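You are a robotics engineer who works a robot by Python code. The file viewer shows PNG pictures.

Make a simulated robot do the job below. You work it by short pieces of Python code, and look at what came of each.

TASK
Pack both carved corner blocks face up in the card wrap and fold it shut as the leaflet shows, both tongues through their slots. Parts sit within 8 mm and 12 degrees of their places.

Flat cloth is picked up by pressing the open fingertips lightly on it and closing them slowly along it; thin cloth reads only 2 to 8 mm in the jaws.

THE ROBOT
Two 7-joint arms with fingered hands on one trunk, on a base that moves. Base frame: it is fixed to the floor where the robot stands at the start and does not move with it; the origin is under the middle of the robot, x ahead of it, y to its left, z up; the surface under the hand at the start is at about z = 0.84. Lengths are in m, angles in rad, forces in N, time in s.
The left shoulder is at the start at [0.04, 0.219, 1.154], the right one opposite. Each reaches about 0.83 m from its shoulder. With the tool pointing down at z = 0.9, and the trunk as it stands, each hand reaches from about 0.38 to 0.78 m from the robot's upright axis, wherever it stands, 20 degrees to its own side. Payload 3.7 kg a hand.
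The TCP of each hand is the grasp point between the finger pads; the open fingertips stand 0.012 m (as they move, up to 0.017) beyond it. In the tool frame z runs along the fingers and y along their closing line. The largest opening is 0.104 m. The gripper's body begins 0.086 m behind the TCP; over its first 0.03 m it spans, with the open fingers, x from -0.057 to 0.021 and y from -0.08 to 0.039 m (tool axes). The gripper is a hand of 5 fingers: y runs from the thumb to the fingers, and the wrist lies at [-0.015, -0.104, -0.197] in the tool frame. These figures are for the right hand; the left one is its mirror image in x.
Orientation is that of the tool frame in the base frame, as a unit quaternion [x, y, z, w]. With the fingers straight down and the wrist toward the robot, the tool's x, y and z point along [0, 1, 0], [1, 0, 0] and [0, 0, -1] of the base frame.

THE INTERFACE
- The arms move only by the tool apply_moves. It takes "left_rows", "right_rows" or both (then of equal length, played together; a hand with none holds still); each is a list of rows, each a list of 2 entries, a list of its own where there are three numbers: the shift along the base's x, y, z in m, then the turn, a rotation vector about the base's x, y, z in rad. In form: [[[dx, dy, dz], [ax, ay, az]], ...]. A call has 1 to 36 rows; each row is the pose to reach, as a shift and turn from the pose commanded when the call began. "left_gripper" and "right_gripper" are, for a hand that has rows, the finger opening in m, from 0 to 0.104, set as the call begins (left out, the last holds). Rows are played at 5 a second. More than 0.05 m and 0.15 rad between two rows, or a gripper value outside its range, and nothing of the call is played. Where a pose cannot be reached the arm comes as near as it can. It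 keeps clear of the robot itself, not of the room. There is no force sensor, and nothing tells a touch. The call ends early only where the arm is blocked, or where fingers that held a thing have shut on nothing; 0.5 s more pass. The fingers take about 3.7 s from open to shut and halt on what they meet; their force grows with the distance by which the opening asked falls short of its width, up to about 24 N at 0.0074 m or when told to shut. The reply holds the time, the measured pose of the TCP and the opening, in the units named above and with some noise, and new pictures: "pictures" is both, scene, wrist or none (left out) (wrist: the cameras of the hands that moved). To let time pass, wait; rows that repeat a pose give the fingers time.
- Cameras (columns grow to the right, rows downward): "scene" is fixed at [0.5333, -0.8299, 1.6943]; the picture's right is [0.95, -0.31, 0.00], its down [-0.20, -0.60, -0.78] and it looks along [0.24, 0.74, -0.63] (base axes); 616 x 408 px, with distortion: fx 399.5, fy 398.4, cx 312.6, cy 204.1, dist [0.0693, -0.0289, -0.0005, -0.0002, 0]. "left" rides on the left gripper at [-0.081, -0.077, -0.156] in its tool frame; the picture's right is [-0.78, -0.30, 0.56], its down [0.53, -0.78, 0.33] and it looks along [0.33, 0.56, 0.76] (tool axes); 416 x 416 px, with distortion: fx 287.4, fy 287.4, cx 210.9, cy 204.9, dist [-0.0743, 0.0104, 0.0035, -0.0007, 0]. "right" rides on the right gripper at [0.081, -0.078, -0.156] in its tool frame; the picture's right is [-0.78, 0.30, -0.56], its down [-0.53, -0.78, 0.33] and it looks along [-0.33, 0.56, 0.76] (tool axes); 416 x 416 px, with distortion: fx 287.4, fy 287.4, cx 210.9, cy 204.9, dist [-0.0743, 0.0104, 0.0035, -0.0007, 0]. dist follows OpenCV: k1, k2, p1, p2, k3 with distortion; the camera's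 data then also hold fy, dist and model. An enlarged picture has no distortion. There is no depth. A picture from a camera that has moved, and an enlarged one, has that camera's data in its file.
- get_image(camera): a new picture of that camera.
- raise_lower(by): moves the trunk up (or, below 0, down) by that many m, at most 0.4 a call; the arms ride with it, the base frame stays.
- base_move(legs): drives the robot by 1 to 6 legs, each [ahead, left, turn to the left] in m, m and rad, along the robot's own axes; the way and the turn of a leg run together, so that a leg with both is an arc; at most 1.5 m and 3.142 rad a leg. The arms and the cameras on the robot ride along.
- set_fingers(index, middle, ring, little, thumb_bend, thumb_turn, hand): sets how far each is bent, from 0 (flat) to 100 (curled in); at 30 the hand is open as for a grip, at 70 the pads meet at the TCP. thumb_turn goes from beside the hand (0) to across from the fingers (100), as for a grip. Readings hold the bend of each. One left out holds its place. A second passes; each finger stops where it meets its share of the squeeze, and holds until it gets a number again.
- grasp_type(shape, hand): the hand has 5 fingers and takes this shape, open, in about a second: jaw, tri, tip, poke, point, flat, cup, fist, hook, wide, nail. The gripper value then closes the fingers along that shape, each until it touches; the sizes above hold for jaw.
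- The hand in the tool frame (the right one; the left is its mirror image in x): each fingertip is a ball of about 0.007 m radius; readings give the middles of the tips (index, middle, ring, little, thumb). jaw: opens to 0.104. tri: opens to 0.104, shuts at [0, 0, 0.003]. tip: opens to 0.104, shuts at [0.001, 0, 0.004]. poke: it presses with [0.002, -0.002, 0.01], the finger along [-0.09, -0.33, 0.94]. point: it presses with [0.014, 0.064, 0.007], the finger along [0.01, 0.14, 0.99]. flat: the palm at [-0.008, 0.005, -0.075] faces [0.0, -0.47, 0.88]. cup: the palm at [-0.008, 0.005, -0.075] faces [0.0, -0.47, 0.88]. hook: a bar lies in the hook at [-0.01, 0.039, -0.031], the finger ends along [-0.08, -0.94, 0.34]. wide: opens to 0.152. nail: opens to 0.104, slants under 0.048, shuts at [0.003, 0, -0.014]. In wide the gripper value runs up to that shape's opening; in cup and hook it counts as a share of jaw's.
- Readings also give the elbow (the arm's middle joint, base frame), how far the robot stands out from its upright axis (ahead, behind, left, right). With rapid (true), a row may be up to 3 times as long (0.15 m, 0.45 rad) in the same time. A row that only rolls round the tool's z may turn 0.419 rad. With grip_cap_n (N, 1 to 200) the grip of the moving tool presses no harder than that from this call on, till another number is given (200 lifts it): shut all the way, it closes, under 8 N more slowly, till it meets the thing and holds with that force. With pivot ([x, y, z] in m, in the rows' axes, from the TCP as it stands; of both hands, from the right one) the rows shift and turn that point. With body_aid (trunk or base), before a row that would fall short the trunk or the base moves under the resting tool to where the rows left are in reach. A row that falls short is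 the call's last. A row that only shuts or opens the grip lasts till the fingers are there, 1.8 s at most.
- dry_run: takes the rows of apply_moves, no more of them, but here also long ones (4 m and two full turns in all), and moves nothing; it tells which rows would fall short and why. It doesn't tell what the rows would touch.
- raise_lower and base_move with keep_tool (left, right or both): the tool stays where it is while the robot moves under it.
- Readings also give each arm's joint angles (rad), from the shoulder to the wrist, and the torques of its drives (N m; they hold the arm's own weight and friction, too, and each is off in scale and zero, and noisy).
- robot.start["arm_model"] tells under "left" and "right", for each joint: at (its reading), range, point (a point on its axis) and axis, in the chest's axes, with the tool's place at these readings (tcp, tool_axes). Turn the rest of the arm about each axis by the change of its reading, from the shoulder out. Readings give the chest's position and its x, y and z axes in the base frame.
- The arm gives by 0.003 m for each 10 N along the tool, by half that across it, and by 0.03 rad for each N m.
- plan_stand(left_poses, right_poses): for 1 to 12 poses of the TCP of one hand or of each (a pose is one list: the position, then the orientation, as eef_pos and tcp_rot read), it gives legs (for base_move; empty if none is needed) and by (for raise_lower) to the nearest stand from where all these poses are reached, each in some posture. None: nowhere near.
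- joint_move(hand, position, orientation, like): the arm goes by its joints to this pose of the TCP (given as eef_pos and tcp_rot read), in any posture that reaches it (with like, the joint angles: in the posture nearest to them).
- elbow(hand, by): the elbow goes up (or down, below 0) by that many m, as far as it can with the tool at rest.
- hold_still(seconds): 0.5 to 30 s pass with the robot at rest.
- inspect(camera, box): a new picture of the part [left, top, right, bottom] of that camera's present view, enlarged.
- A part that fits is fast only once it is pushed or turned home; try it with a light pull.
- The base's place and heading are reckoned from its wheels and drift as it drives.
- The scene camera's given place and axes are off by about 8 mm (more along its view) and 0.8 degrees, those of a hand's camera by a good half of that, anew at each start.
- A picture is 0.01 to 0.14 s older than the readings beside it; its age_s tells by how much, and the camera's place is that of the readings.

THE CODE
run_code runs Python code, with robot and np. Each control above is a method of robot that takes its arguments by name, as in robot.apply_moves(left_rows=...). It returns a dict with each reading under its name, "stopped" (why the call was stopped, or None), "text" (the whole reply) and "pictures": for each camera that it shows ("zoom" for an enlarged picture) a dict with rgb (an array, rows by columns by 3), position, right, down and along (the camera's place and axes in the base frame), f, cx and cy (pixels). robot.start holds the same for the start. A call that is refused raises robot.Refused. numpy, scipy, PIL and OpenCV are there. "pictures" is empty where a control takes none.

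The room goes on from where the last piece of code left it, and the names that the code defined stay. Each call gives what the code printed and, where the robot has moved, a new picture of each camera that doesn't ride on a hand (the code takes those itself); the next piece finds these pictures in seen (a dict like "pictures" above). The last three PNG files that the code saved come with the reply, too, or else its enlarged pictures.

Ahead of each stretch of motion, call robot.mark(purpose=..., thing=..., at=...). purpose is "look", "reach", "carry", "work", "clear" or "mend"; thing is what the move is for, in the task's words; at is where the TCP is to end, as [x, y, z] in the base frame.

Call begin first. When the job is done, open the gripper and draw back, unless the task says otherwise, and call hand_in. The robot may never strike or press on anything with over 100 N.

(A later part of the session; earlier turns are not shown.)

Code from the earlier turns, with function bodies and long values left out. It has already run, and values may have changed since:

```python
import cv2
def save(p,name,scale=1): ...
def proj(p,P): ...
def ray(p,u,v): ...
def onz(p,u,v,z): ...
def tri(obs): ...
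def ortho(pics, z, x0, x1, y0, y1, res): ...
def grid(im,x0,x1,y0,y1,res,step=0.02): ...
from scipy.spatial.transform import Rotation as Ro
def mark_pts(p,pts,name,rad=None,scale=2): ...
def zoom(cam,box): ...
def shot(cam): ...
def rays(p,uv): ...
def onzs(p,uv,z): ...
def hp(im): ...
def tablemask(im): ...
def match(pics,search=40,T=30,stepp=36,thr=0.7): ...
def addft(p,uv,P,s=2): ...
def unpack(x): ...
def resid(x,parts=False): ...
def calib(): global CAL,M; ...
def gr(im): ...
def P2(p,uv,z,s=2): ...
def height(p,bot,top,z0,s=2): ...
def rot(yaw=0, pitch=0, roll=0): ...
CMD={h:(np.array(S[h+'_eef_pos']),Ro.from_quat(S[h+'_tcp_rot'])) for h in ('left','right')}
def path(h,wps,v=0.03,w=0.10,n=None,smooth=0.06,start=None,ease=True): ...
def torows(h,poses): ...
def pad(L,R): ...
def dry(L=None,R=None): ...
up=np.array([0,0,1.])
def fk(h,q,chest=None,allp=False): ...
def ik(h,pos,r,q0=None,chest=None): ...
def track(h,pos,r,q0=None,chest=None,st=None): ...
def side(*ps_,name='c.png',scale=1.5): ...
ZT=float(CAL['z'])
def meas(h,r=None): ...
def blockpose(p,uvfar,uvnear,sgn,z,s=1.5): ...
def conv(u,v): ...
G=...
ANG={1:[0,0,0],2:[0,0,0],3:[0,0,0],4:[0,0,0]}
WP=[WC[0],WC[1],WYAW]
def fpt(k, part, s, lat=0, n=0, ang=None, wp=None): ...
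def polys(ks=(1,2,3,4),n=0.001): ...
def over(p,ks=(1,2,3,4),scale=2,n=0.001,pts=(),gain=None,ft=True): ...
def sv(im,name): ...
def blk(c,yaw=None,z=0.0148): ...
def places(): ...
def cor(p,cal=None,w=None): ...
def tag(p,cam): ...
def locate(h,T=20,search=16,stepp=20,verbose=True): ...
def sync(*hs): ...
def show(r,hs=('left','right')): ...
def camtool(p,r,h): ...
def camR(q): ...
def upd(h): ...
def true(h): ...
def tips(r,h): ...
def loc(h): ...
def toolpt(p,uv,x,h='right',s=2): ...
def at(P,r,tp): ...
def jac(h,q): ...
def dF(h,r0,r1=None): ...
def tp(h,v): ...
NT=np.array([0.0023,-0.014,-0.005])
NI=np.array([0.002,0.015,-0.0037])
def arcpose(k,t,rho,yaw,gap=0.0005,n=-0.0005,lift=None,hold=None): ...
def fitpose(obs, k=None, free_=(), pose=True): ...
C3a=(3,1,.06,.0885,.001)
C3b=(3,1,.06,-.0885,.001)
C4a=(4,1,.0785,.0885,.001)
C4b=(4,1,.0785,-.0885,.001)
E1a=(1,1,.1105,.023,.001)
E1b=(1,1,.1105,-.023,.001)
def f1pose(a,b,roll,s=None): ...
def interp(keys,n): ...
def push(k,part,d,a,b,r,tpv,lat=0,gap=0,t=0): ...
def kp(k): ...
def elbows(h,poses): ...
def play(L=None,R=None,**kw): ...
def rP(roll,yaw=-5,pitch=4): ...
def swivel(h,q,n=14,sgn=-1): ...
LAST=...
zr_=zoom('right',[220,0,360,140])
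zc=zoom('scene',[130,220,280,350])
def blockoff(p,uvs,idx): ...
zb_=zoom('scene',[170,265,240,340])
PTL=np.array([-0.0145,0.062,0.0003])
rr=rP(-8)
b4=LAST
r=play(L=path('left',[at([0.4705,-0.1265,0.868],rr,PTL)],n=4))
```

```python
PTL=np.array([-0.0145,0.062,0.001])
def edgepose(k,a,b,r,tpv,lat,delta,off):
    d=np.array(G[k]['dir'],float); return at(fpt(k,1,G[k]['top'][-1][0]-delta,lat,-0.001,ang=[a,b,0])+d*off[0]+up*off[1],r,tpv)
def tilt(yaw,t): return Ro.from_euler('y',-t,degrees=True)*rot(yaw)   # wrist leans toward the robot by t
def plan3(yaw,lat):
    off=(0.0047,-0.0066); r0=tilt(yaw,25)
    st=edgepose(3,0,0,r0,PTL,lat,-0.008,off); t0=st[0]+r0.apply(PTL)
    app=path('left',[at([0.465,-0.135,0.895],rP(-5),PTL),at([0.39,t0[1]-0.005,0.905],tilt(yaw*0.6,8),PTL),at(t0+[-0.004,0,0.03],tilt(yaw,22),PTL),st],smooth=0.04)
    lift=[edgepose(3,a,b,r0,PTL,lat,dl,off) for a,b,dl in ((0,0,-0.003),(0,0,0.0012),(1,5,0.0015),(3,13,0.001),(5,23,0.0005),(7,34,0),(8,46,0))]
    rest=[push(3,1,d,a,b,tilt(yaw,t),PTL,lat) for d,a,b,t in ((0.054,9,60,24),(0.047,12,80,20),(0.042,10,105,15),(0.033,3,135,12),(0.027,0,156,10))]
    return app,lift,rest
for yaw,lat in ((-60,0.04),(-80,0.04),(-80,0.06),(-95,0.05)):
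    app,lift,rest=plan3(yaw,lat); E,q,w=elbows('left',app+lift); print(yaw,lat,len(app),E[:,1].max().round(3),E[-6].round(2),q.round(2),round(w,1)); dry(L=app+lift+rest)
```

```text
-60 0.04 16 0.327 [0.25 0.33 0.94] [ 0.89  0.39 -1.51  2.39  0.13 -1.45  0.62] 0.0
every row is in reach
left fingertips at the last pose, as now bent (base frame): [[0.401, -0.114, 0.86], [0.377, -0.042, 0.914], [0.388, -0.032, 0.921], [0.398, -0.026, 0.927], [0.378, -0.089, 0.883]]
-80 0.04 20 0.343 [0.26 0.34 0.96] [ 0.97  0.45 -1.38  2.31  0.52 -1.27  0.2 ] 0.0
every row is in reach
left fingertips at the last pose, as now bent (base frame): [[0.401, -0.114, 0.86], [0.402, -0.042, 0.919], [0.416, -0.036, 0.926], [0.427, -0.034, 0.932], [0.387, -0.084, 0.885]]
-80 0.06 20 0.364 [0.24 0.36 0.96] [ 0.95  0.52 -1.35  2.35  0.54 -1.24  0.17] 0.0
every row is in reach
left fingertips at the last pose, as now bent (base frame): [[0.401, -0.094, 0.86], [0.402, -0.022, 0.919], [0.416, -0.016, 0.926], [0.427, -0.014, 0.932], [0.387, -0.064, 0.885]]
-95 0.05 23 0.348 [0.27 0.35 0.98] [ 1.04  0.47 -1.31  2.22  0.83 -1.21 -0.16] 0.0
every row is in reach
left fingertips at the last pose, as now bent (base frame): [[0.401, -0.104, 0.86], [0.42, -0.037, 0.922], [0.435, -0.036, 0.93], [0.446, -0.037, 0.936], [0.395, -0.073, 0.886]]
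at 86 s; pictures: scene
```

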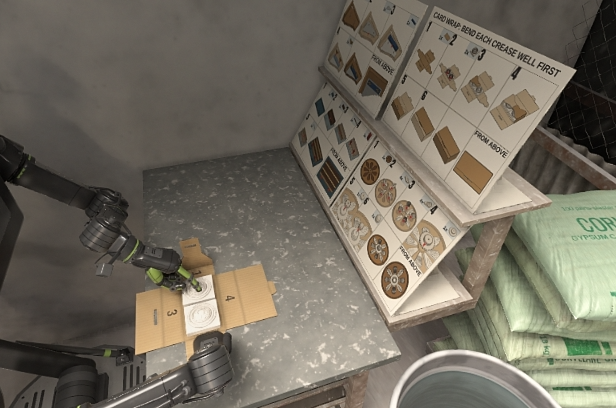

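```python
from matplotlib.path import Path as MPath
def handS(h,shape,w=0.026):
    C=[]
    def cap(a,b,r,n=4):
        for t in np.linspace(0,1,n): C.append(np.r_[np.array(a)*(1-t)+np.array(b)*t,r])
    for x in (-0.04,-0.024,-0.008,0.007): cap((x,-0.055,-0.128),(x,0.022,-0.082),0.016,6)
    for x,pip,dip in ((-0.011,(0.033,-0.030),(0.004,-0.031)),(-0.028,(0.031,-0.035),(0.002,-0.038)),(-0.044,(0.025,-0.045),(0,-0.046))):
        cap((x,0.03,-0.072),(x,*pip),0.009); cap((x,*pip),(x,*dip),0.009)
    if shape=='point':
        ch=[[(0.012,0.032,-0.07),(0.014,0.052,-0.038),(0.014,0.06,-0.015),(0.0145,0.062,0.001)],[(0.008,-0.035,-0.10),(0.014,-0.025,-0.05),(0.018,0.005,-0.028),(0.018,0.03,-0.027)]]
    else:
        e=w/2-0.013
        ch=[[(0.010,0.032,-0.07),(0.004,0.045+e*.6,-0.038),(0.002,0.035+e,-0.018),(0.002,0.02+e,-0.0135)],[(0.008,-0.035,-0.10),(0.008,-0.042-e*.6,-0.058),(0.002,-0.044-e,-0.027),(0.002,-0.02-e,-0.015)]]
    for c,rs_ in zip(ch,((0.009,0.0085,0.007),(0.016,0.0095,0.0077))):
        for i in range(3): cap(c[i],c[i+1],rs_[i])
    C+= [np.array(v) for v in ((0.081,-0.078,-0.156,0.03),(-0.015,-0.104,-0.197,0.055),(-0.015,-0.075,-0.15,0.042))]
    C=np.array(C)
    if h=='left': C[:,0]*=-1
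    return C
def pdist(P,poly):
    o=poly[0]; n=np.cross(poly[1]-o,poly[-1]-o); n/=np.linalg.norm(n); e1=(poly[-1]-o)/np.linalg.norm(poly[-1]-o); e2=np.cross(n,e1)
    ins=MPath(np.c_[(poly-o)@e1,(poly-o)@e2]).contains_points(np.c_[(P-o)@e1,(P-o)@e2]); d=np.full(len(P),9.)
    for a,b in zip(poly,np.roll(poly,-1,0)):
        t=np.clip((P-a)@(b-a)/((b-a)@(b-a)),0,1); d=np.minimum(d,np.linalg.norm(P-a-t[:,None]*(b-a),axis=1))
    return np.where(ins,np.abs((P-o)@n),d)
def clear(h,poses,shape,ks=(1,2,3,4),w=0.026):
    C=handS(h,shape,w); out={}
    for k in ks:
        pls=polys((k,),0); out[k]=[int(1000*min((pdist(p+r_.apply(C[:,:3]),pl_)-C[:,3]).min() for pl_ in pls)) for p,r_ in poses]
    out['tab']=[int(1000*((p+r_.apply(C[:,:3]))[:,2]-C[:,3]-ZT).min()) for p,r_ in poses]
    for k,v in out.items(): print(' clear',k,v)
def hh(L,R,sl,sr):
    d,n=pad(L,R); A=handS('left',sl); B=handS('right',sr)
    print(' hands',[int(1000*(np.linalg.norm((a[0]+a[1].apply(A[:,:3]))[:,None]-(b[0]+b[1].apply(B[:,:3]))[None],axis=2)-A[:,3,None]-B[None,:,3]).min()) for a,b in zip(d['left'],d['right'])])
app,lift,rest=plan3(-62,0.035); clear('left',app+lift+rest,'point',(1,3))
```

```text
Traceback (most recent call last):
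  File "code56", line 1, in <module>
    from matplotlib.path import Path as MPath
ModuleNotFoundError: No module named 'matplotlib'
at 86 s; pictures: none, as the robot has not moved
```

```python
def handS(h,shape,w=0.026):
    C=[]
    def cap(a,b,r,n=4):
        for t in np.linspace(0,1,n): C.append(np.r_[np.array(a)*(1-t)+np.array(b)*t,r])
    for x in (-0.04,-0.024,-0.008,0.007): cap((x,-0.055,-0.128),(x,0.022,-0.082),0.016,6)
    for x,pip,dip in ((-0.011,(0.033,-0.030),(0.004,-0.031)),(-0.028,(0.031,-0.035),(0.002,-0.038)),(-0.044,(0.025,-0.045),(0,-0.046))):
        cap((x,0.03,-0.072),(x,*pip),0.009); cap((x,*pip),(x,*dip),0.009)
    if shape=='point':
        ch=[[(0.012,0.032,-0.07),(0.014,0.052,-0.038),(0.014,0.06,-0.015),(0.0145,0.062,0.001)],[(0.008,-0.035,-0.10),(0.014,-0.025,-0.05),(0.018,0.005,-0.028),(0.018,0.03,-0.027)]]
    else:
        e=w/2-0.013
        ch=[[(0.010,0.032,-0.07),(0.004,0.045+e*.6,-0.038),(0.002,0.035+e,-0.018),(0.002,0.02+e,-0.0135)],[(0.008,-0.035,-0.10),(0.008,-0.042-e*.6,-0.058),(0.002,-0.044-e,-0.027),(0.002,-0.02-e,-0.015)]]
    for c,rs_ in zip(ch,((0.009,0.0085,0.007),(0.016,0.0095,0.0077))):
        for i in range(3): cap(c[i],c[i+1],rs_[i])
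    C+= [np.array(v) for v in ((0.081,-0.078,-0.156,0.03),(-0.015,-0.104,-0.197,0.055),(-0.015,-0.075,-0.15,0.042))]
    C=np.array(C)
    if h=='left': C[:,0]*=-1
    return C
def pdist(P,poly):
    o=poly[0]; n=np.cross(poly[1]-o,poly[-1]-o); n/=np.linalg.norm(n); e1=(poly[-1]-o)/np.linalg.norm(poly[-1]-o); e2=np.cross(n,e1)
    cn=(np.c_[(poly-o)@e1,(poly-o)@e2]*1000).astype(np.float32)
    ins=np.array([cv2.pointPolygonTest(cn,(float(a),float(b)),False)>=0 for a,b in np.c_[(P-o)@e1,(P-o)@e2]*1000]); d=np.full(len(P),9.)
    for a,b in zip(poly,np.roll(poly,-1,0)):
        t=np.clip((P-a)@(b-a)/((b-a)@(b-a)),0,1); d=np.minimum(d,np.linalg.norm(P-a-t[:,None]*(b-a),axis=1))
    return np.where(ins,np.abs((P-o)@n),d)
def clear(h,poses,shape,ks=(1,2,3,4),w=0.026):
    C=handS(h,shape,w); out={}
    for k in ks:
        pls=polys((k,),0); out[k]=[int(1000*min((pdist(p+r_.apply(C[:,:3]),pl_)-C[:,3]).min() for pl_ in pls)) for p,r_ in poses]
    out['tab']=[int(1000*((p+r_.apply(C[:,:3]))[:,2]-C[:,3]-ZT).min()) for p,r_ in poses]
    for k,v in out.items(): print(' clear',k,v)
def hh(L,R,sl,sr):
    d,n=pad(L,R); A=handS('left',sl); B=handS('right',sr)
    print(' hands',[int(1000*(np.linalg.norm((a[0]+a[1].apply(A[:,:3]))[:,None]-(b[0]+b[1].apply(B[:,:3]))[None],axis=2)-A[:,3,None]-B[None,:,3]).min()) for a,b in zip(d['left'],d['right'])])
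app,lift,rest=plan3(-62,0.035); clear('left',app+lift+rest,'point',(1,3)); hh(app+lift+rest,[CMD['right']],'point','nail')
```

```text
clear 1 [19, 24, 30, 33, 35, 39, 43, 49, 56, 68, 81, 94, 104, 111, 109, 106, 106, 101, 97, 98, 101, 103, 103, 93, 79, 56, 37, 28, 24]
 clear 3 [46, 53, 58, 57, 54, 54, 55, 57, 56, 50, 42, 34, 25, 17, 8, 6, 7, 3, 0, -3, 4, 17, 30, 40, 47, 49, 42, 23, 11]
 clear tab [25, 35, 47, 51, 53, 55, 56, 58, 57, 51, 43, 35, 26, 15, 1, -9, -13, -13, -13, -6, 5, 18, 31, 41, 48, 50, 43, 24, 12]
 hands [142, 139, 138, 139, 142, 146, 152, 159, 166, 173, 181, 192, 203, 214, 218, 219, 219, 216, 213, 212, 209, 206, 201, 195, 188, 177, 168, 164, 164]
at 86 s; pictures: none, as the robot has not moved
```

```python
YW=-62; LAT3=0.035; r0=tilt(YW,25); off=(0.0047,-0.0066)
lift=[edgepose(3,a,b,r0,PTL,LAT3,dl,off) for a,b,dl in ((0,0,-0.003),(0,0,0.001),(0,5,0.002),(1,13,0.003),(3,24,0.003),(6,35,0.002),(8,46,0.001))]
robot.mark(purpose='reach',thing='flap 3',at=app[-1][0].tolist())
r=play(L=app); loc('left'); print(tp('left',PTL),CMD['left'][0]+r0.apply(PTL),fpt(3,1,0.06,LAT3))
sv(over(zoom('scene',[100,250,200,330]),gain=0.7),'a.png')
side(over(zoom('right',[60,0,260,200]),gain=0.7),over(zoom('left',[130,130,300,300]),gain=0.7),name='b.png',scale=1)
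```

```text
left t 89.4 [ 0.2896 -0.0561  0.8285] err mm [-1.2  1.5  2.5] deg [-0.2  0.   0.2] w 0.0 q [0.761, 0.396, -1.634, 2.342, -0.065, -1.382, 0.628] tq [7.23, 0.22, 3.01, 6.49, -0.97, 0.32, 0.15]
 elbows [0.2451, 0.3207, 0.9358] [0.1961, -0.475, 1.0376]
left locate n 38 mm [ 0.6  1.4 -2. ] deg [-0.07  0.11 -0.08] med res 0.12
left t 89.4 [ 0.2903 -0.0564  0.8259] err mm [-0.5  1.3 -0.1] deg [-0.3 -0.  -0.1] w 0.0 q [0.761, 0.396, -1.634, 2.342, -0.065, -1.382, 0.628] tq [7.23, 0.22, 3.01, 6.49, -0.97, 0.32, 0.15]
 tips [[0.305, -0.1176, 0.8335], [0.2773, -0.0913, 0.8502]]
[ 0.3054 -0.1179  0.8322] [ 0.306  -0.1192  0.832 ] [ 0.3187 -0.1192  0.8396]
at 89 s; pictures: scene, a.png, b.png
```

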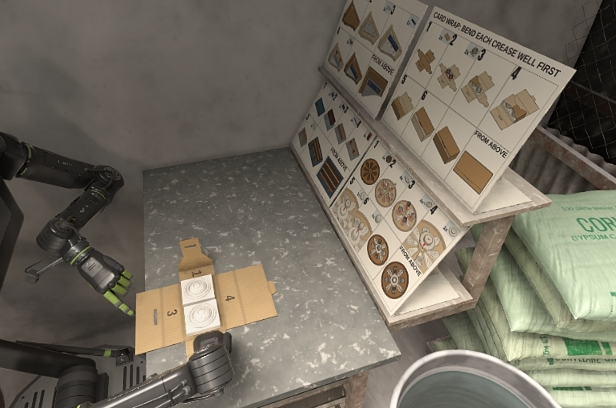

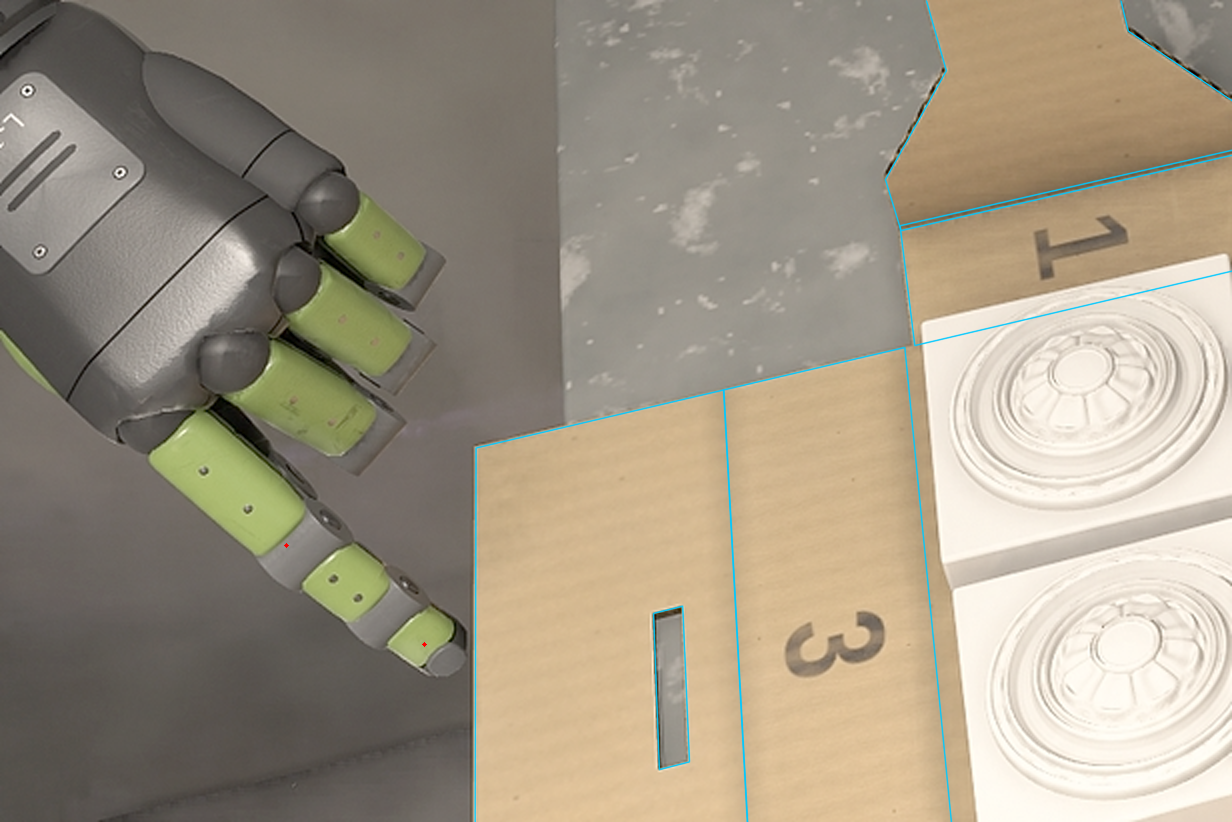

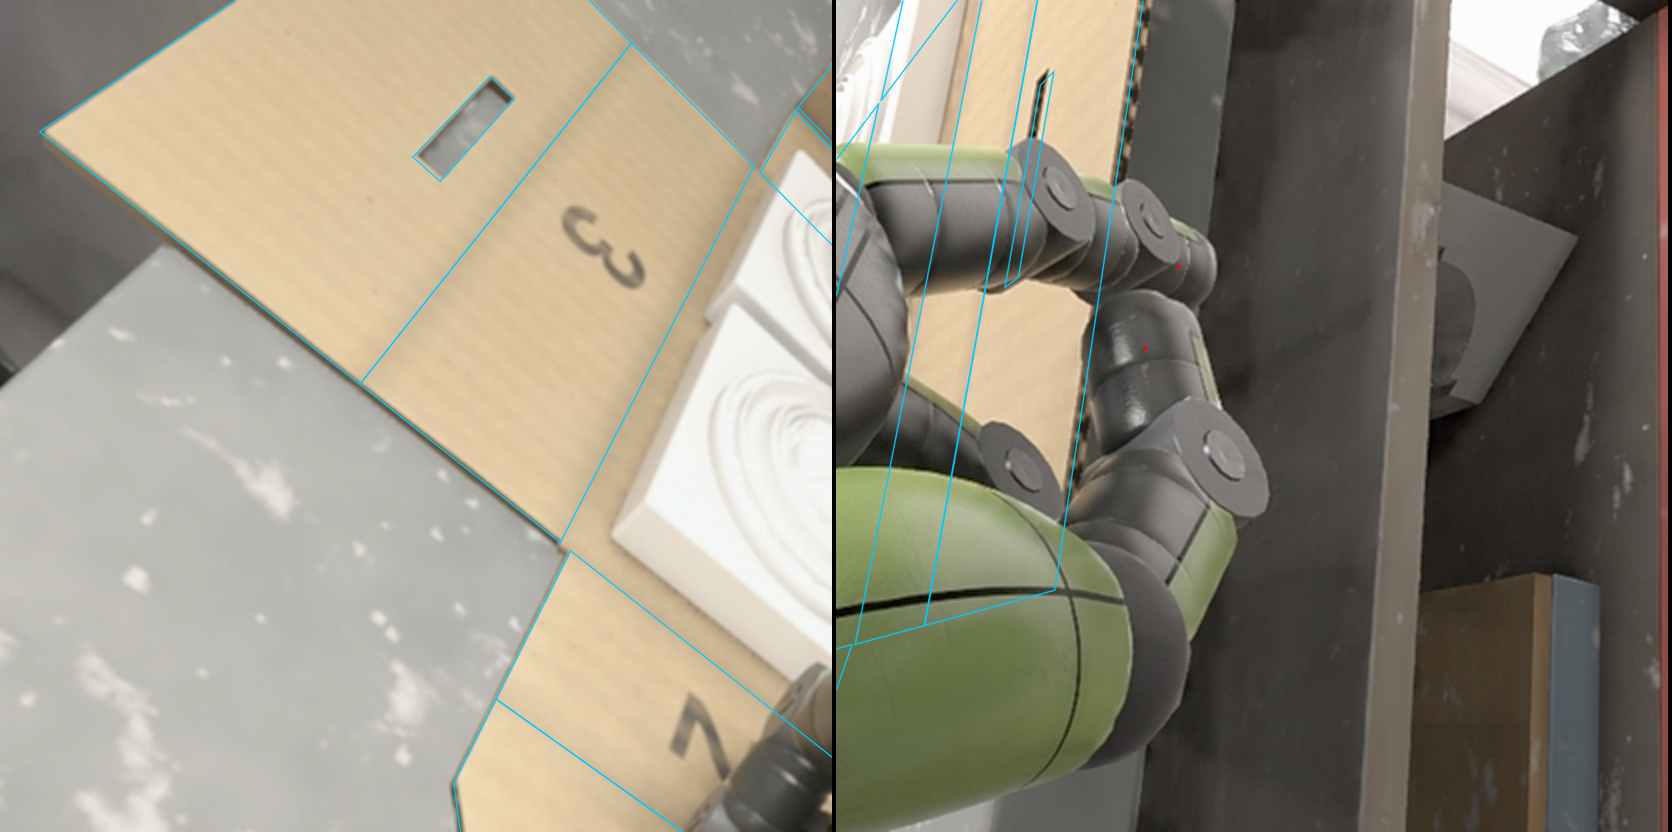

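```python
robot.mark(purpose='work',thing='upper crease of flap 3',at=rest[-1][0].tolist())
r=play(L=lift+rest[:1]); upd('left'); ANG[3]=[9,60,0]
sv(over(zoom('scene',[115,250,265,360]),gain=0.7),'a.png')
side(over(zoom('right',[100,0,300,200]),gain=0.7),over(zoom('left',[100,50,350,300]),gain=0.7),name='b.png',scale=1)
```

```text
left t 91.4 [ 0.337  -0.0549  0.8865] err mm [-0.1  2.7 -1.9] deg [ 0.1  0.2 -0.1] w 0.096 q [0.935, 0.38, -1.445, 2.349, 0.26, -1.419, 0.567] tq [10.45, 0.44, 5.06, 5.22, -1.6, 0.86, 0.25]
 elbows [0.286, 0.3184, 0.978] [0.1961, -0.475, 1.0376]
at 91 s; pictures: scene, a.png, b.png
```

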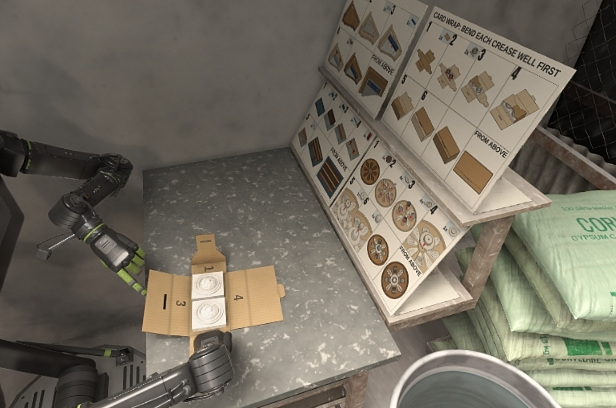

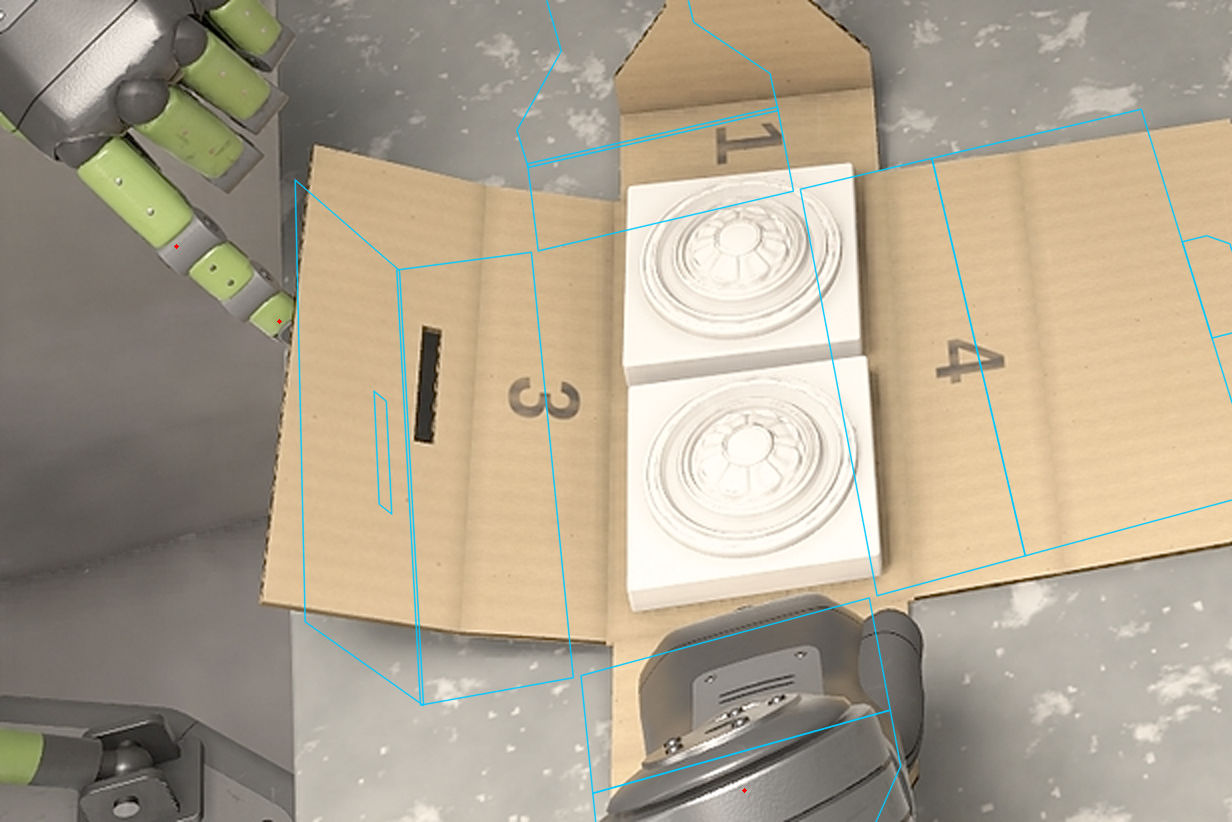

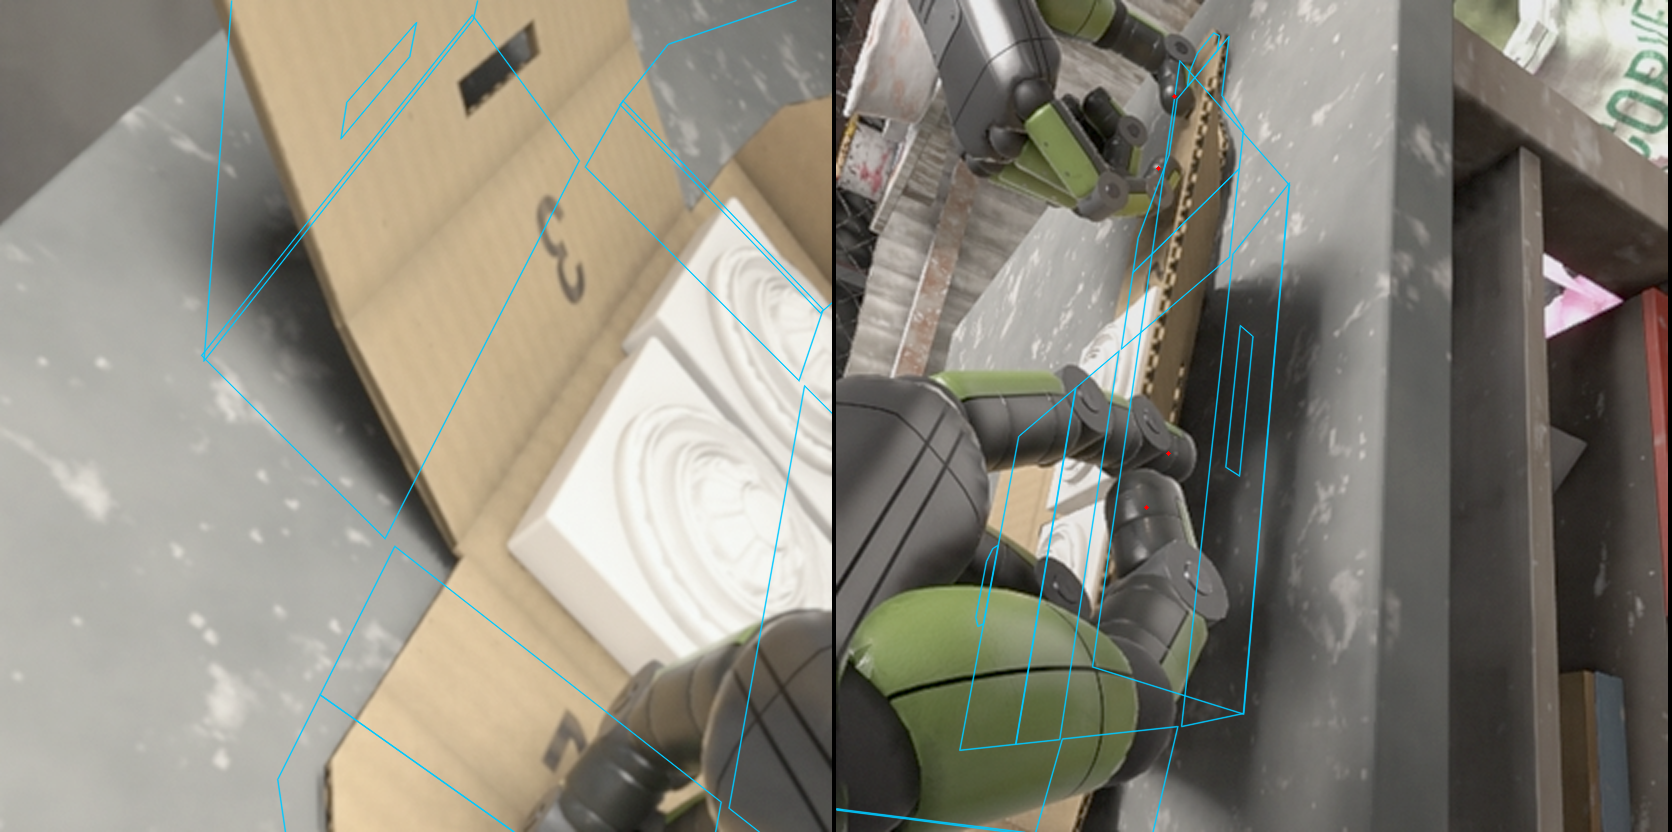

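```python
loc('left'); zc=zoom('scene',[115,250,265,360]); zr_=zoom('right',[100,0,300,200]); zd=zoom('scene',[230,255,300,335])
sv(over(zd),'c.png')
ANG[3]=[30,9,0]
fitpose([(zc,(316,146),C3a),(zc,(265,598),C3b),(zc,(607,640),(3,0,0,-.0885,.001)),(zc,(913,598),(4,0,0,-.0885,.001)),(zr_,(460,550),(3,0,0,-.0885,.001)),(zr_,(343,322),(3,1,0,-.0885,.001)),(zr_,(331,763),(2,1,.0198,-.045,.001))],3,(0,1))
sv(over(zc,gain=0.7,pts=places()),'a.png'); print(tp('left',PTL)-fpt(3,1,.06,LAT3))
```

```text
left locate n 142 mm [ 0.1  1.9 -1.5] deg [-0.01  0.16 -0.08] med res 0.1
left t 91.4 [ 0.3358 -0.0566  0.8881] err mm [-1.4  1.  -0.4] deg [-0.   0.2 -0.1] w 0.096 q [0.935, 0.38, -1.445, 2.349, 0.26, -1.419, 0.567] tq [10.45, 0.44, 5.06, 5.22, -1.6, 0.86, 0.25]
 tips [[0.3506, -0.1178, 0.895], [0.3233, -0.0915, 0.9125]]
WP [ 0.4918 -0.1506 -5.9685] ang [28.8  4.8  0. ] res [ 1.4  2.3  1.  -0.8  0.6  1.  -0.5 -2.9 -2.9 -0.2  0.7  1.  -1.5 -1.1]
[-0.0083 -0.0166 -0.0007]
at 91 s; pictures: c.png, a.png
```

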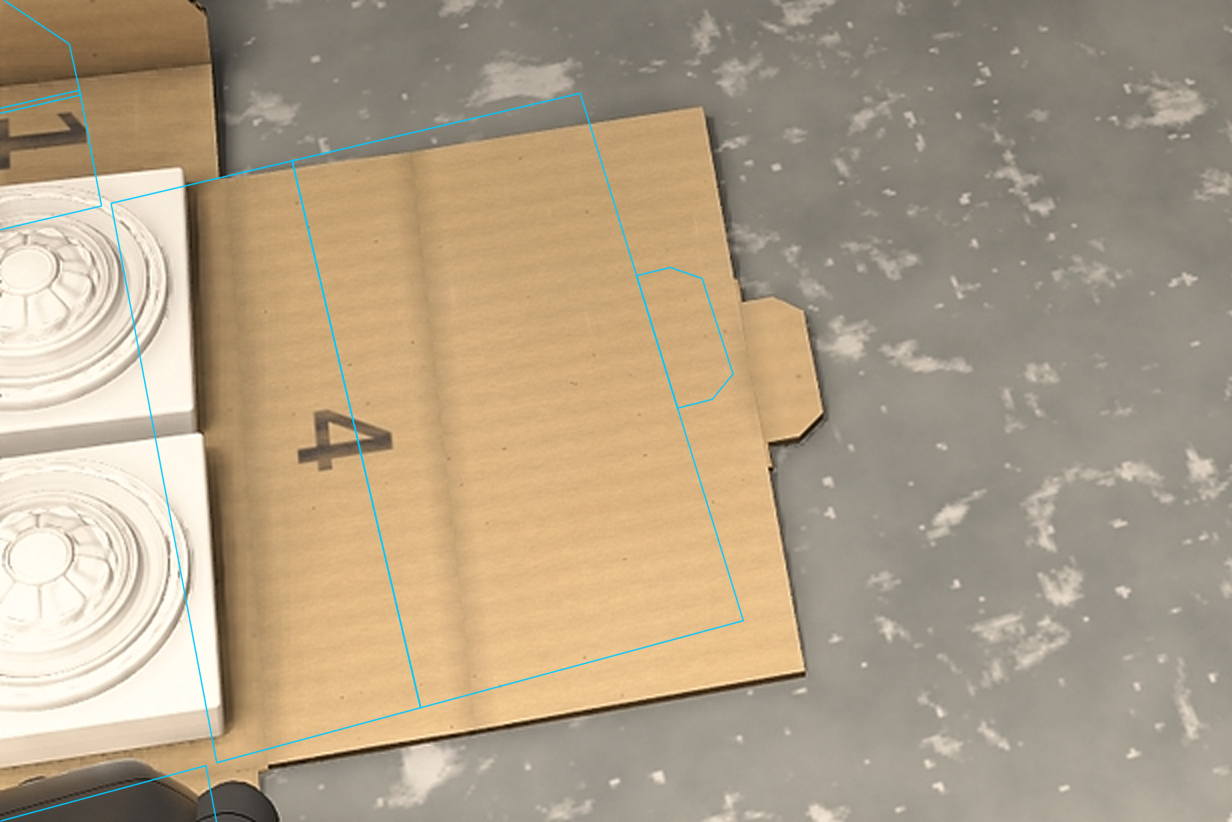

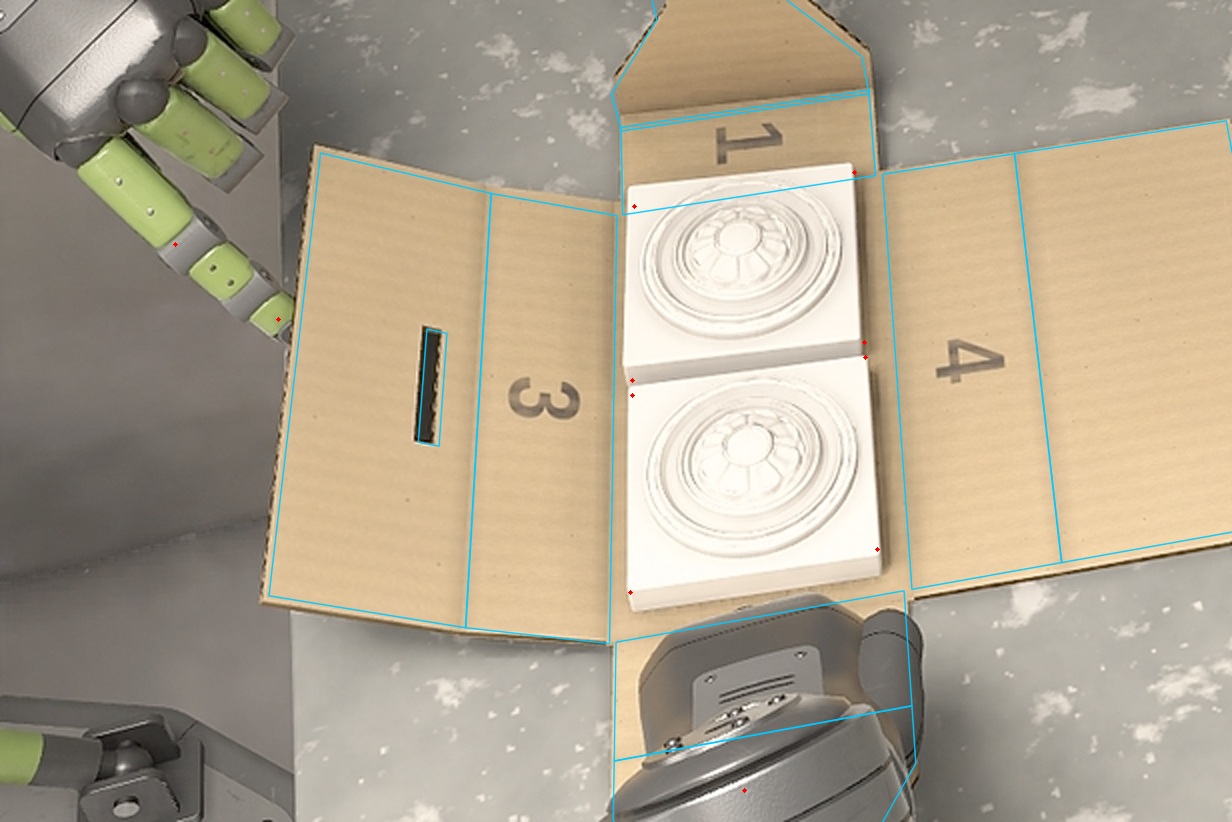

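```python
fpt0=fpt; TILT=[0.]
def fpt(k,part,s,lat=0,n=0,ang=None,wp=None):
    P=fpt0(k,part,s,lat,n,ang,wp)
    if TILT[0] and k!=4:
        o=fpt0(4,0,0,0,0,[0,0,0],wp); ax=fpt0(4,0,0,1,0,[0,0,0],wp)-o; P=o+Ro.from_rotvec(ax*np.radians(TILT[0])).apply(P-o)
    return P
fitpose([(zd,(702,107),C4a),(zd,(805,671),C4b),(zd,(269,766),(4,0,0,-.0885,.001))])
for t in (2,3,4,5,6):
    TILT[0]=t; print(t,end=' '); fitpose([(zc,(316,146),C3a),(zc,(265,598),C3b),(zc,(607,640),(3,0,0,-.0885,.001)),(zc,(614,201),(3,0,0,.0885,.001)),(zr_,(460,550),(3,0,0,-.0885,.001)),(zr_,(343,322),(3,1,0,-.0885,.001))],3,(0,1),pose=False)
TILT[0]=3
side(over(zoom('right',[100,0,416,330]),gain=0.7,pts=places()),over(zoom('left',[170,50,270,150]),gain=0.7,ks=()),name='b.png',scale=1)
```

```text
WP [ 0.4924 -0.1533 -5.9517] ang None res [-0.2  2.3  0.1 -1.2  0.  -0.8]
2 WP [ 0.4924 -0.1533 -5.9517] ang [25.   7.8  0. ] res [ 1.5  2.1  1.1 -0.4  1.   1.3  1.2  4.8 -1.2  0.1  0.9  0.9]
3 WP [ 0.4924 -0.1533 -5.9517] ang [22.  10.2  0. ] res [ 1.   1.7  0.6 -0.7  0.8  0.3  1.   3.7 -0.2 -0.8  0.6  0.3]
4 WP [ 0.4924 -0.1533 -5.9517] ang [18.9 12.9  0. ] res [ 0.6  1.4  0.2 -1.   0.5 -0.6  0.7  2.6  0.8 -1.7  0.2 -0.2]
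5 WP [ 0.4924 -0.1533 -5.9517] ang [15.6 15.7  0. ] res [ 0.3  1.1 -0.1 -1.2  0.3 -1.6  0.5  1.5  1.8 -2.6 -0.2 -0.6]
6 WP [ 0.4924 -0.1533 -5.9517] ang [12.2 18.6  0. ] res [ 0.1  1.  -0.4 -1.3  0.1 -2.5  0.3  0.4  2.8 -3.4 -0.7 -0.8]
at 91 s; pictures: b.png
```

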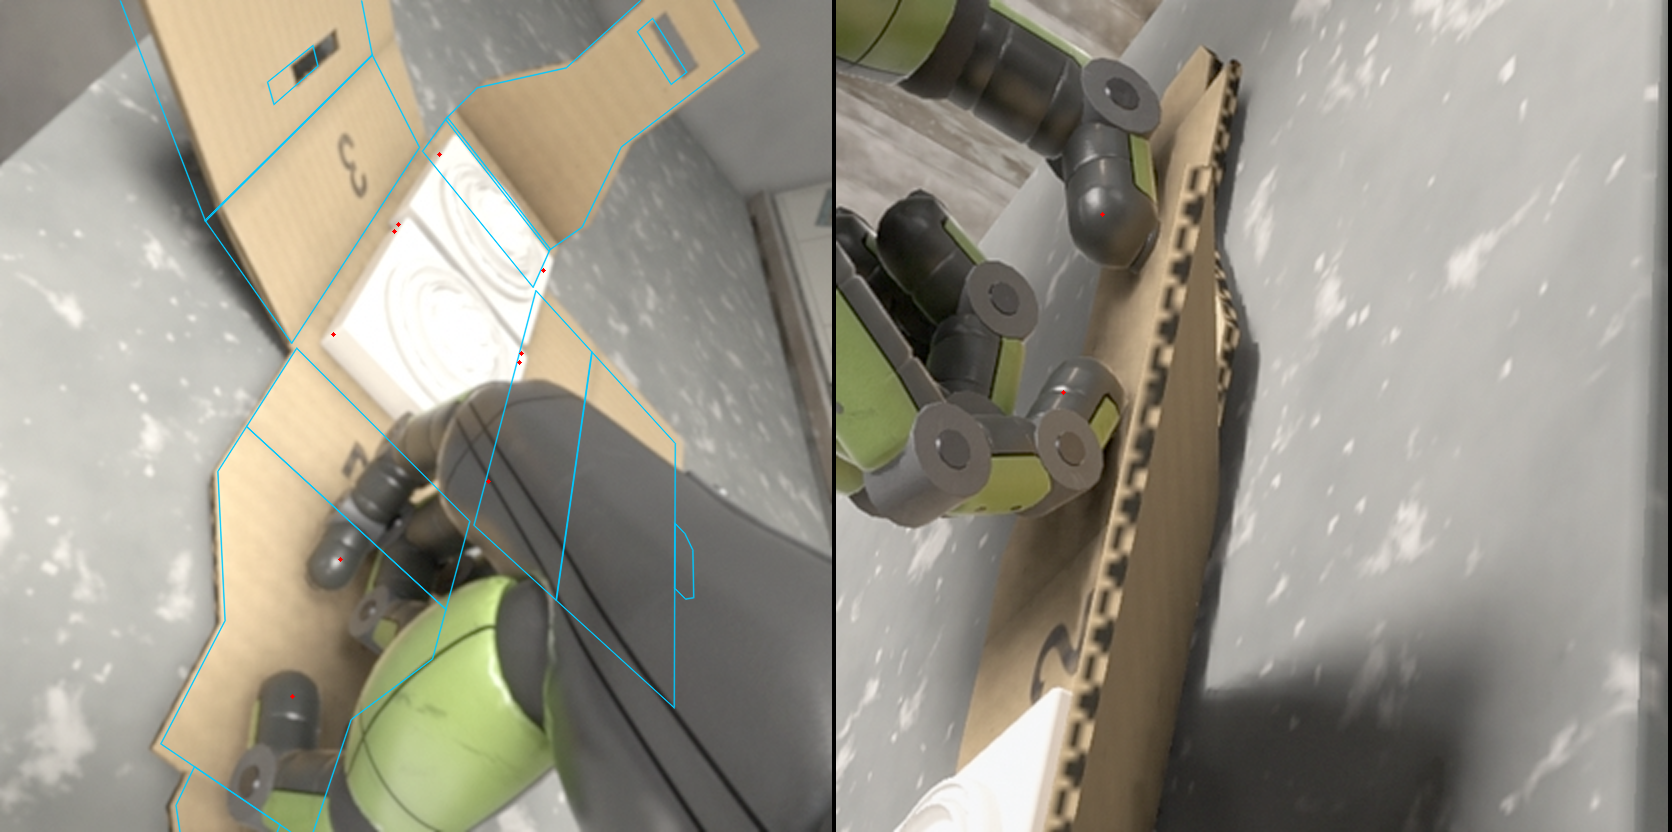

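```python
CMD['right']=(CMD['right'][0]+[0,0.0005,0.0005],CMD['right'][1])
rs=rot(84,2.5); NM=(NT+NI)/2; A4=at(fpt(4,0,0.03,0.016,0.001)-0.0035*up,rs,NM); c=true('right')[0]
pp=path('right',[(c+0.03*up,CMD['right'][1]),(c+[0.075,0.03,0.04],rs),(A4[0]+0.035*up,rs),(A4[0]+0.006*up,rs)],smooth=0.04)+[(A4[0]+0.002*up,rs),A4]
clear('right',pp,'nail',(1,3)); hh([CMD['left']],pp,'point','nail'); d=dry(R=pp)
if 'every row' in d['text']:
    robot.mark(purpose='reach',thing='card wrap, to hold it still',at=A4[0].tolist())
    r=play(R=pp); loc('right')
TILT[0]=0; ANG[3]=[27,8,0]
zc=zoom('scene',[115,240,295,360]); zr_=zoom('right',[0,60,260,320]); zl_=zoom('left',[150,130,270,250])
sv(over(zc,gain=0.7,pts=places()),'a.png'); side(over(zr_,gain=0.8),over(zl_,gain=0.7),name='b.png',scale=1)
```

```text
clear 1 [215, 217, 215, 204, 193, 174, 148, 122, 97, 74, 56, 47, 45, 43, 43]
 clear 3 [58, 64, 74, 90, 110, 119, 120, 120, 121, 121, 120, 115, 113, 111, 110]
 clear tab [6, 22, 38, 42, 46, 46, 43, 41, 39, 36, 26, 11, 6, 2, 0]
 hands [186, 185, 189, 201, 215, 215, 207, 201, 193, 177, 164, 156, 153, 151, 151]
every row is in reach
right fingertips at the last pose, as now bent (base frame): [[0.573, -0.126, 0.849], [0.581, -0.153, 0.881], [0.597, -0.158, 0.889], [0.608, -0.16, 0.895], [0.568, -0.167, 0.849]]
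right t 94.8 [ 0.5739 -0.1453  0.8374] err mm [0.6 0.7 4.7] deg [ 0.3 -0.5 -0.1] w 0.0265 q [1.045, 0.487, -0.922, 1.044, 1.602, -1.316, -1.148] tq [10.46, -0.04, 2.42, 3.1, 0.41, 0.41, -0.07]
 elbows [0.2849, 0.3175, 0.9758] [0.2931, -0.3541, 1.0223]
right locate n 217 mm [ 2.9 -0.8 -0.5] deg [-0.05 -0.05 -0.08] med res 0.13
right t 94.8 [ 0.5736 -0.1452  0.8359] err mm [0.3 0.8 3.2] deg [ 0.2 -0.5  0.1] w 0.0265 q [1.045, 0.487, -0.922, 1.044, 1.602, -1.316, -1.148] tq [10.46, -0.04, 2.42, 3.1, 0.41, 0.41, -0.07]
 tips [[0.5734, -0.1257, 0.8499], [0.5695, -0.1662, 0.8504]]
at 95 s; pictures: scene, a.png, b.png
```

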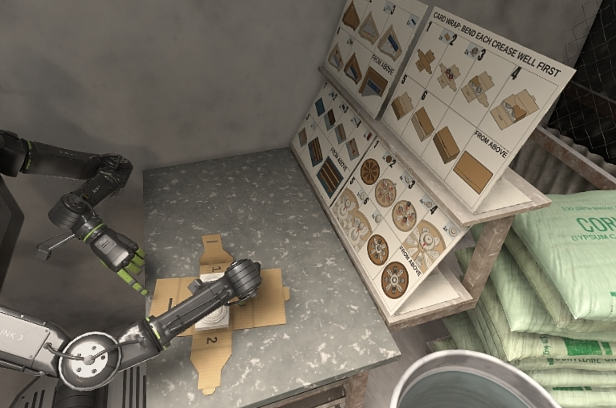

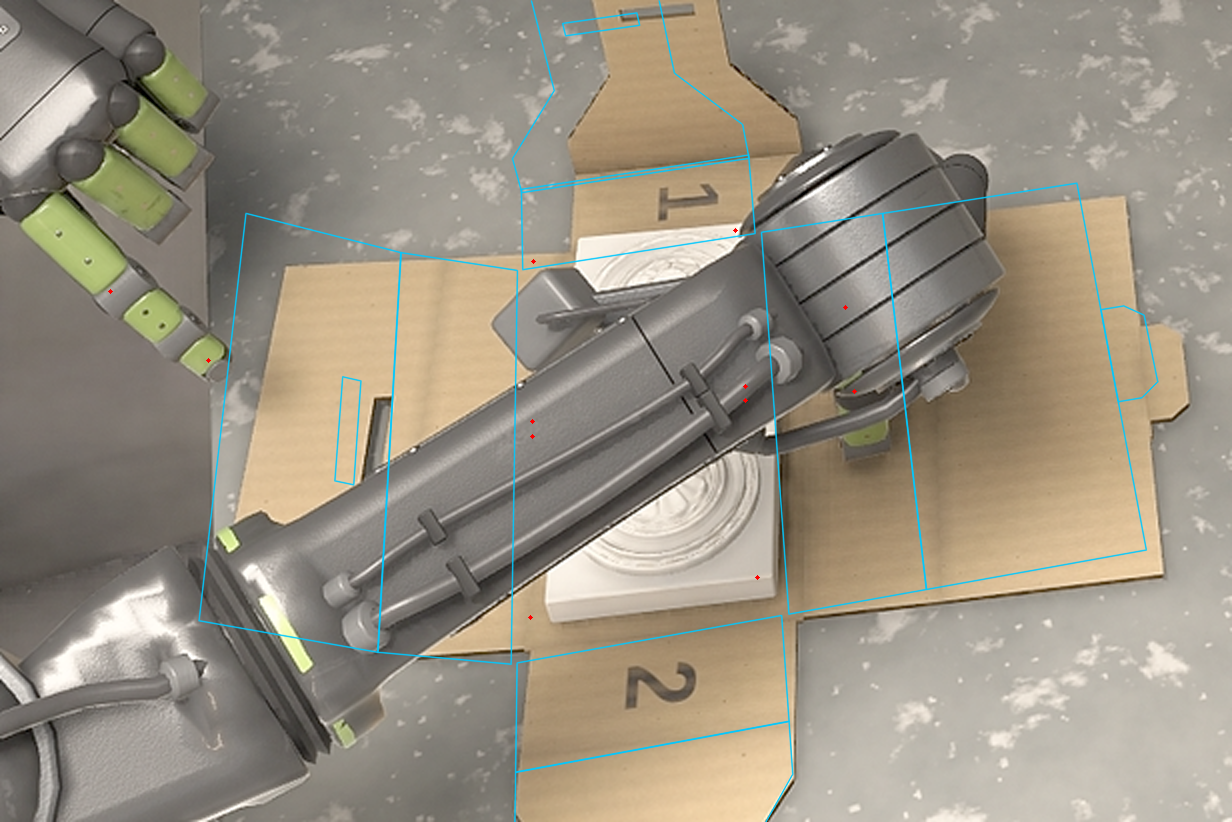

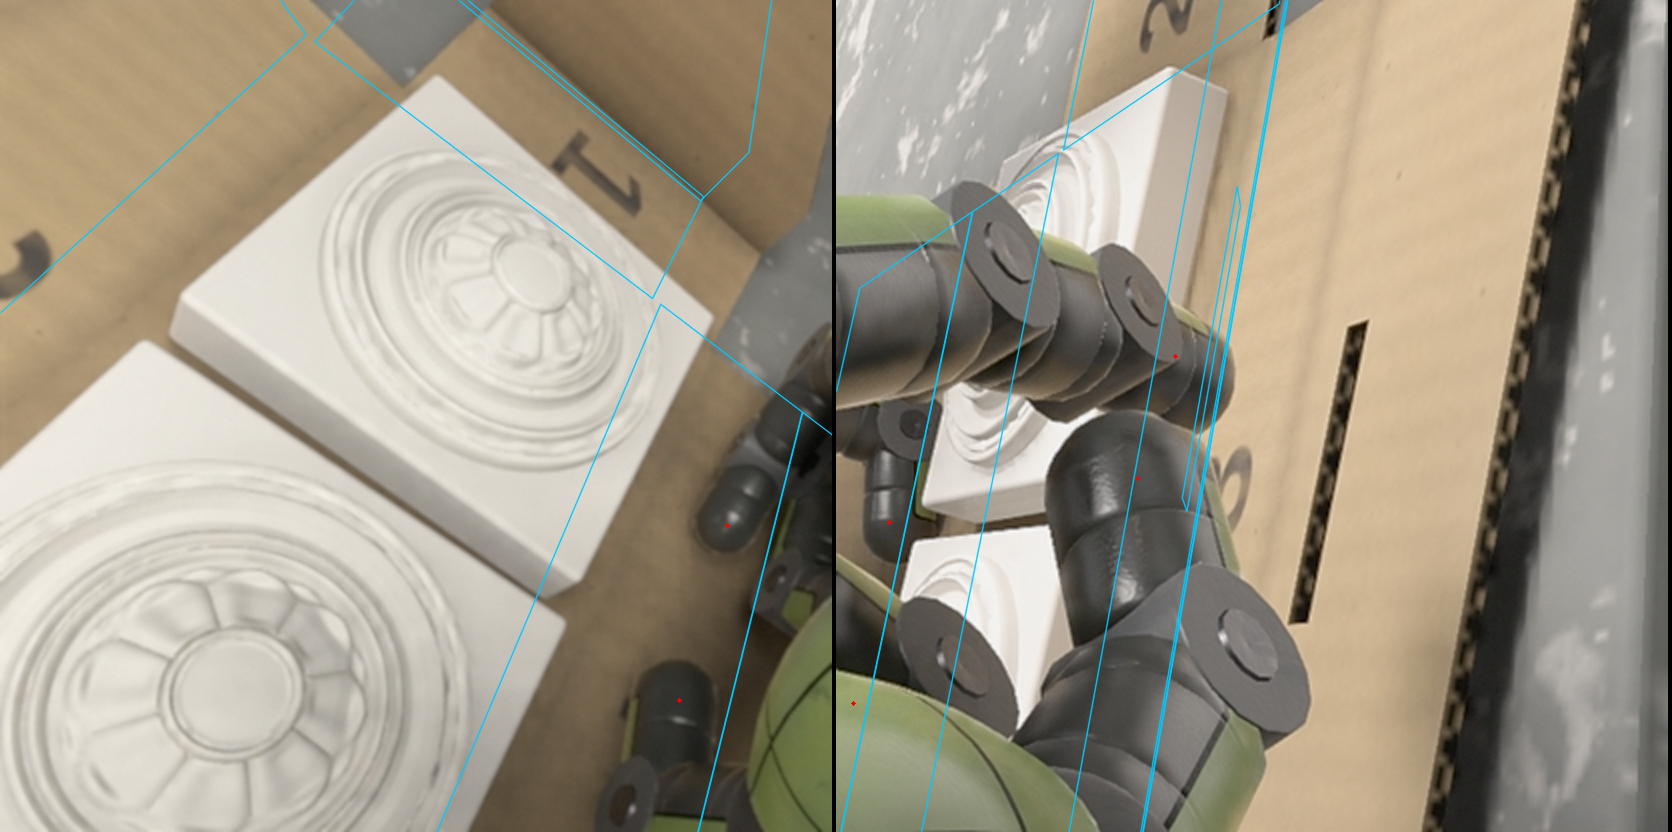

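```python
ANG[3]=[8,0,0]
fitpose([(zc,(1124,196),C4a),(zc,(1162,573),C4b),(zc,(805,617),(4,0,0,-.0885,.001)),(zc,(524,650),(3,0,0,-.0885,.001)),(zr_,(405,86),(1,0,0,-.045,.001))])
fitpose([(zc,(286,266),C3a),(zl_,(1368-836,320),(3,1,.019,-.023,.001)),(zl_,(1308-836,622),(3,1,.019,.023,.001))],3,(0,),pose=False)
sv(over(zc,gain=0.7,pts=places()),'a.png'); side(over(zr_,gain=0.8,pts=places()),over(zl_,gain=0.7),name='b.png',scale=1)
print(fpt(3,1,.06,0.02),Ro.from_euler('z',-WP[2],degrees=True).apply(tp('right',NM)-np.r_[WP[:2],0]))
```

```text
WP [  0.5041  -0.153  -10.1741] ang None res [-0.1  0.5  0.5  0.1 -0.7 -0.6  0.4 -0.8 -0.8  0.7]
WP [  0.5041  -0.153  -10.1741] ang [4.7 0.  0. ] res [-0.7  0.2  0.3 -1.3  0.3 -0.8]
[ 0.3579 -0.1064  0.8482] [0.0649 0.0201 0.8403]
at 95 s; pictures: a.png, b.png
```

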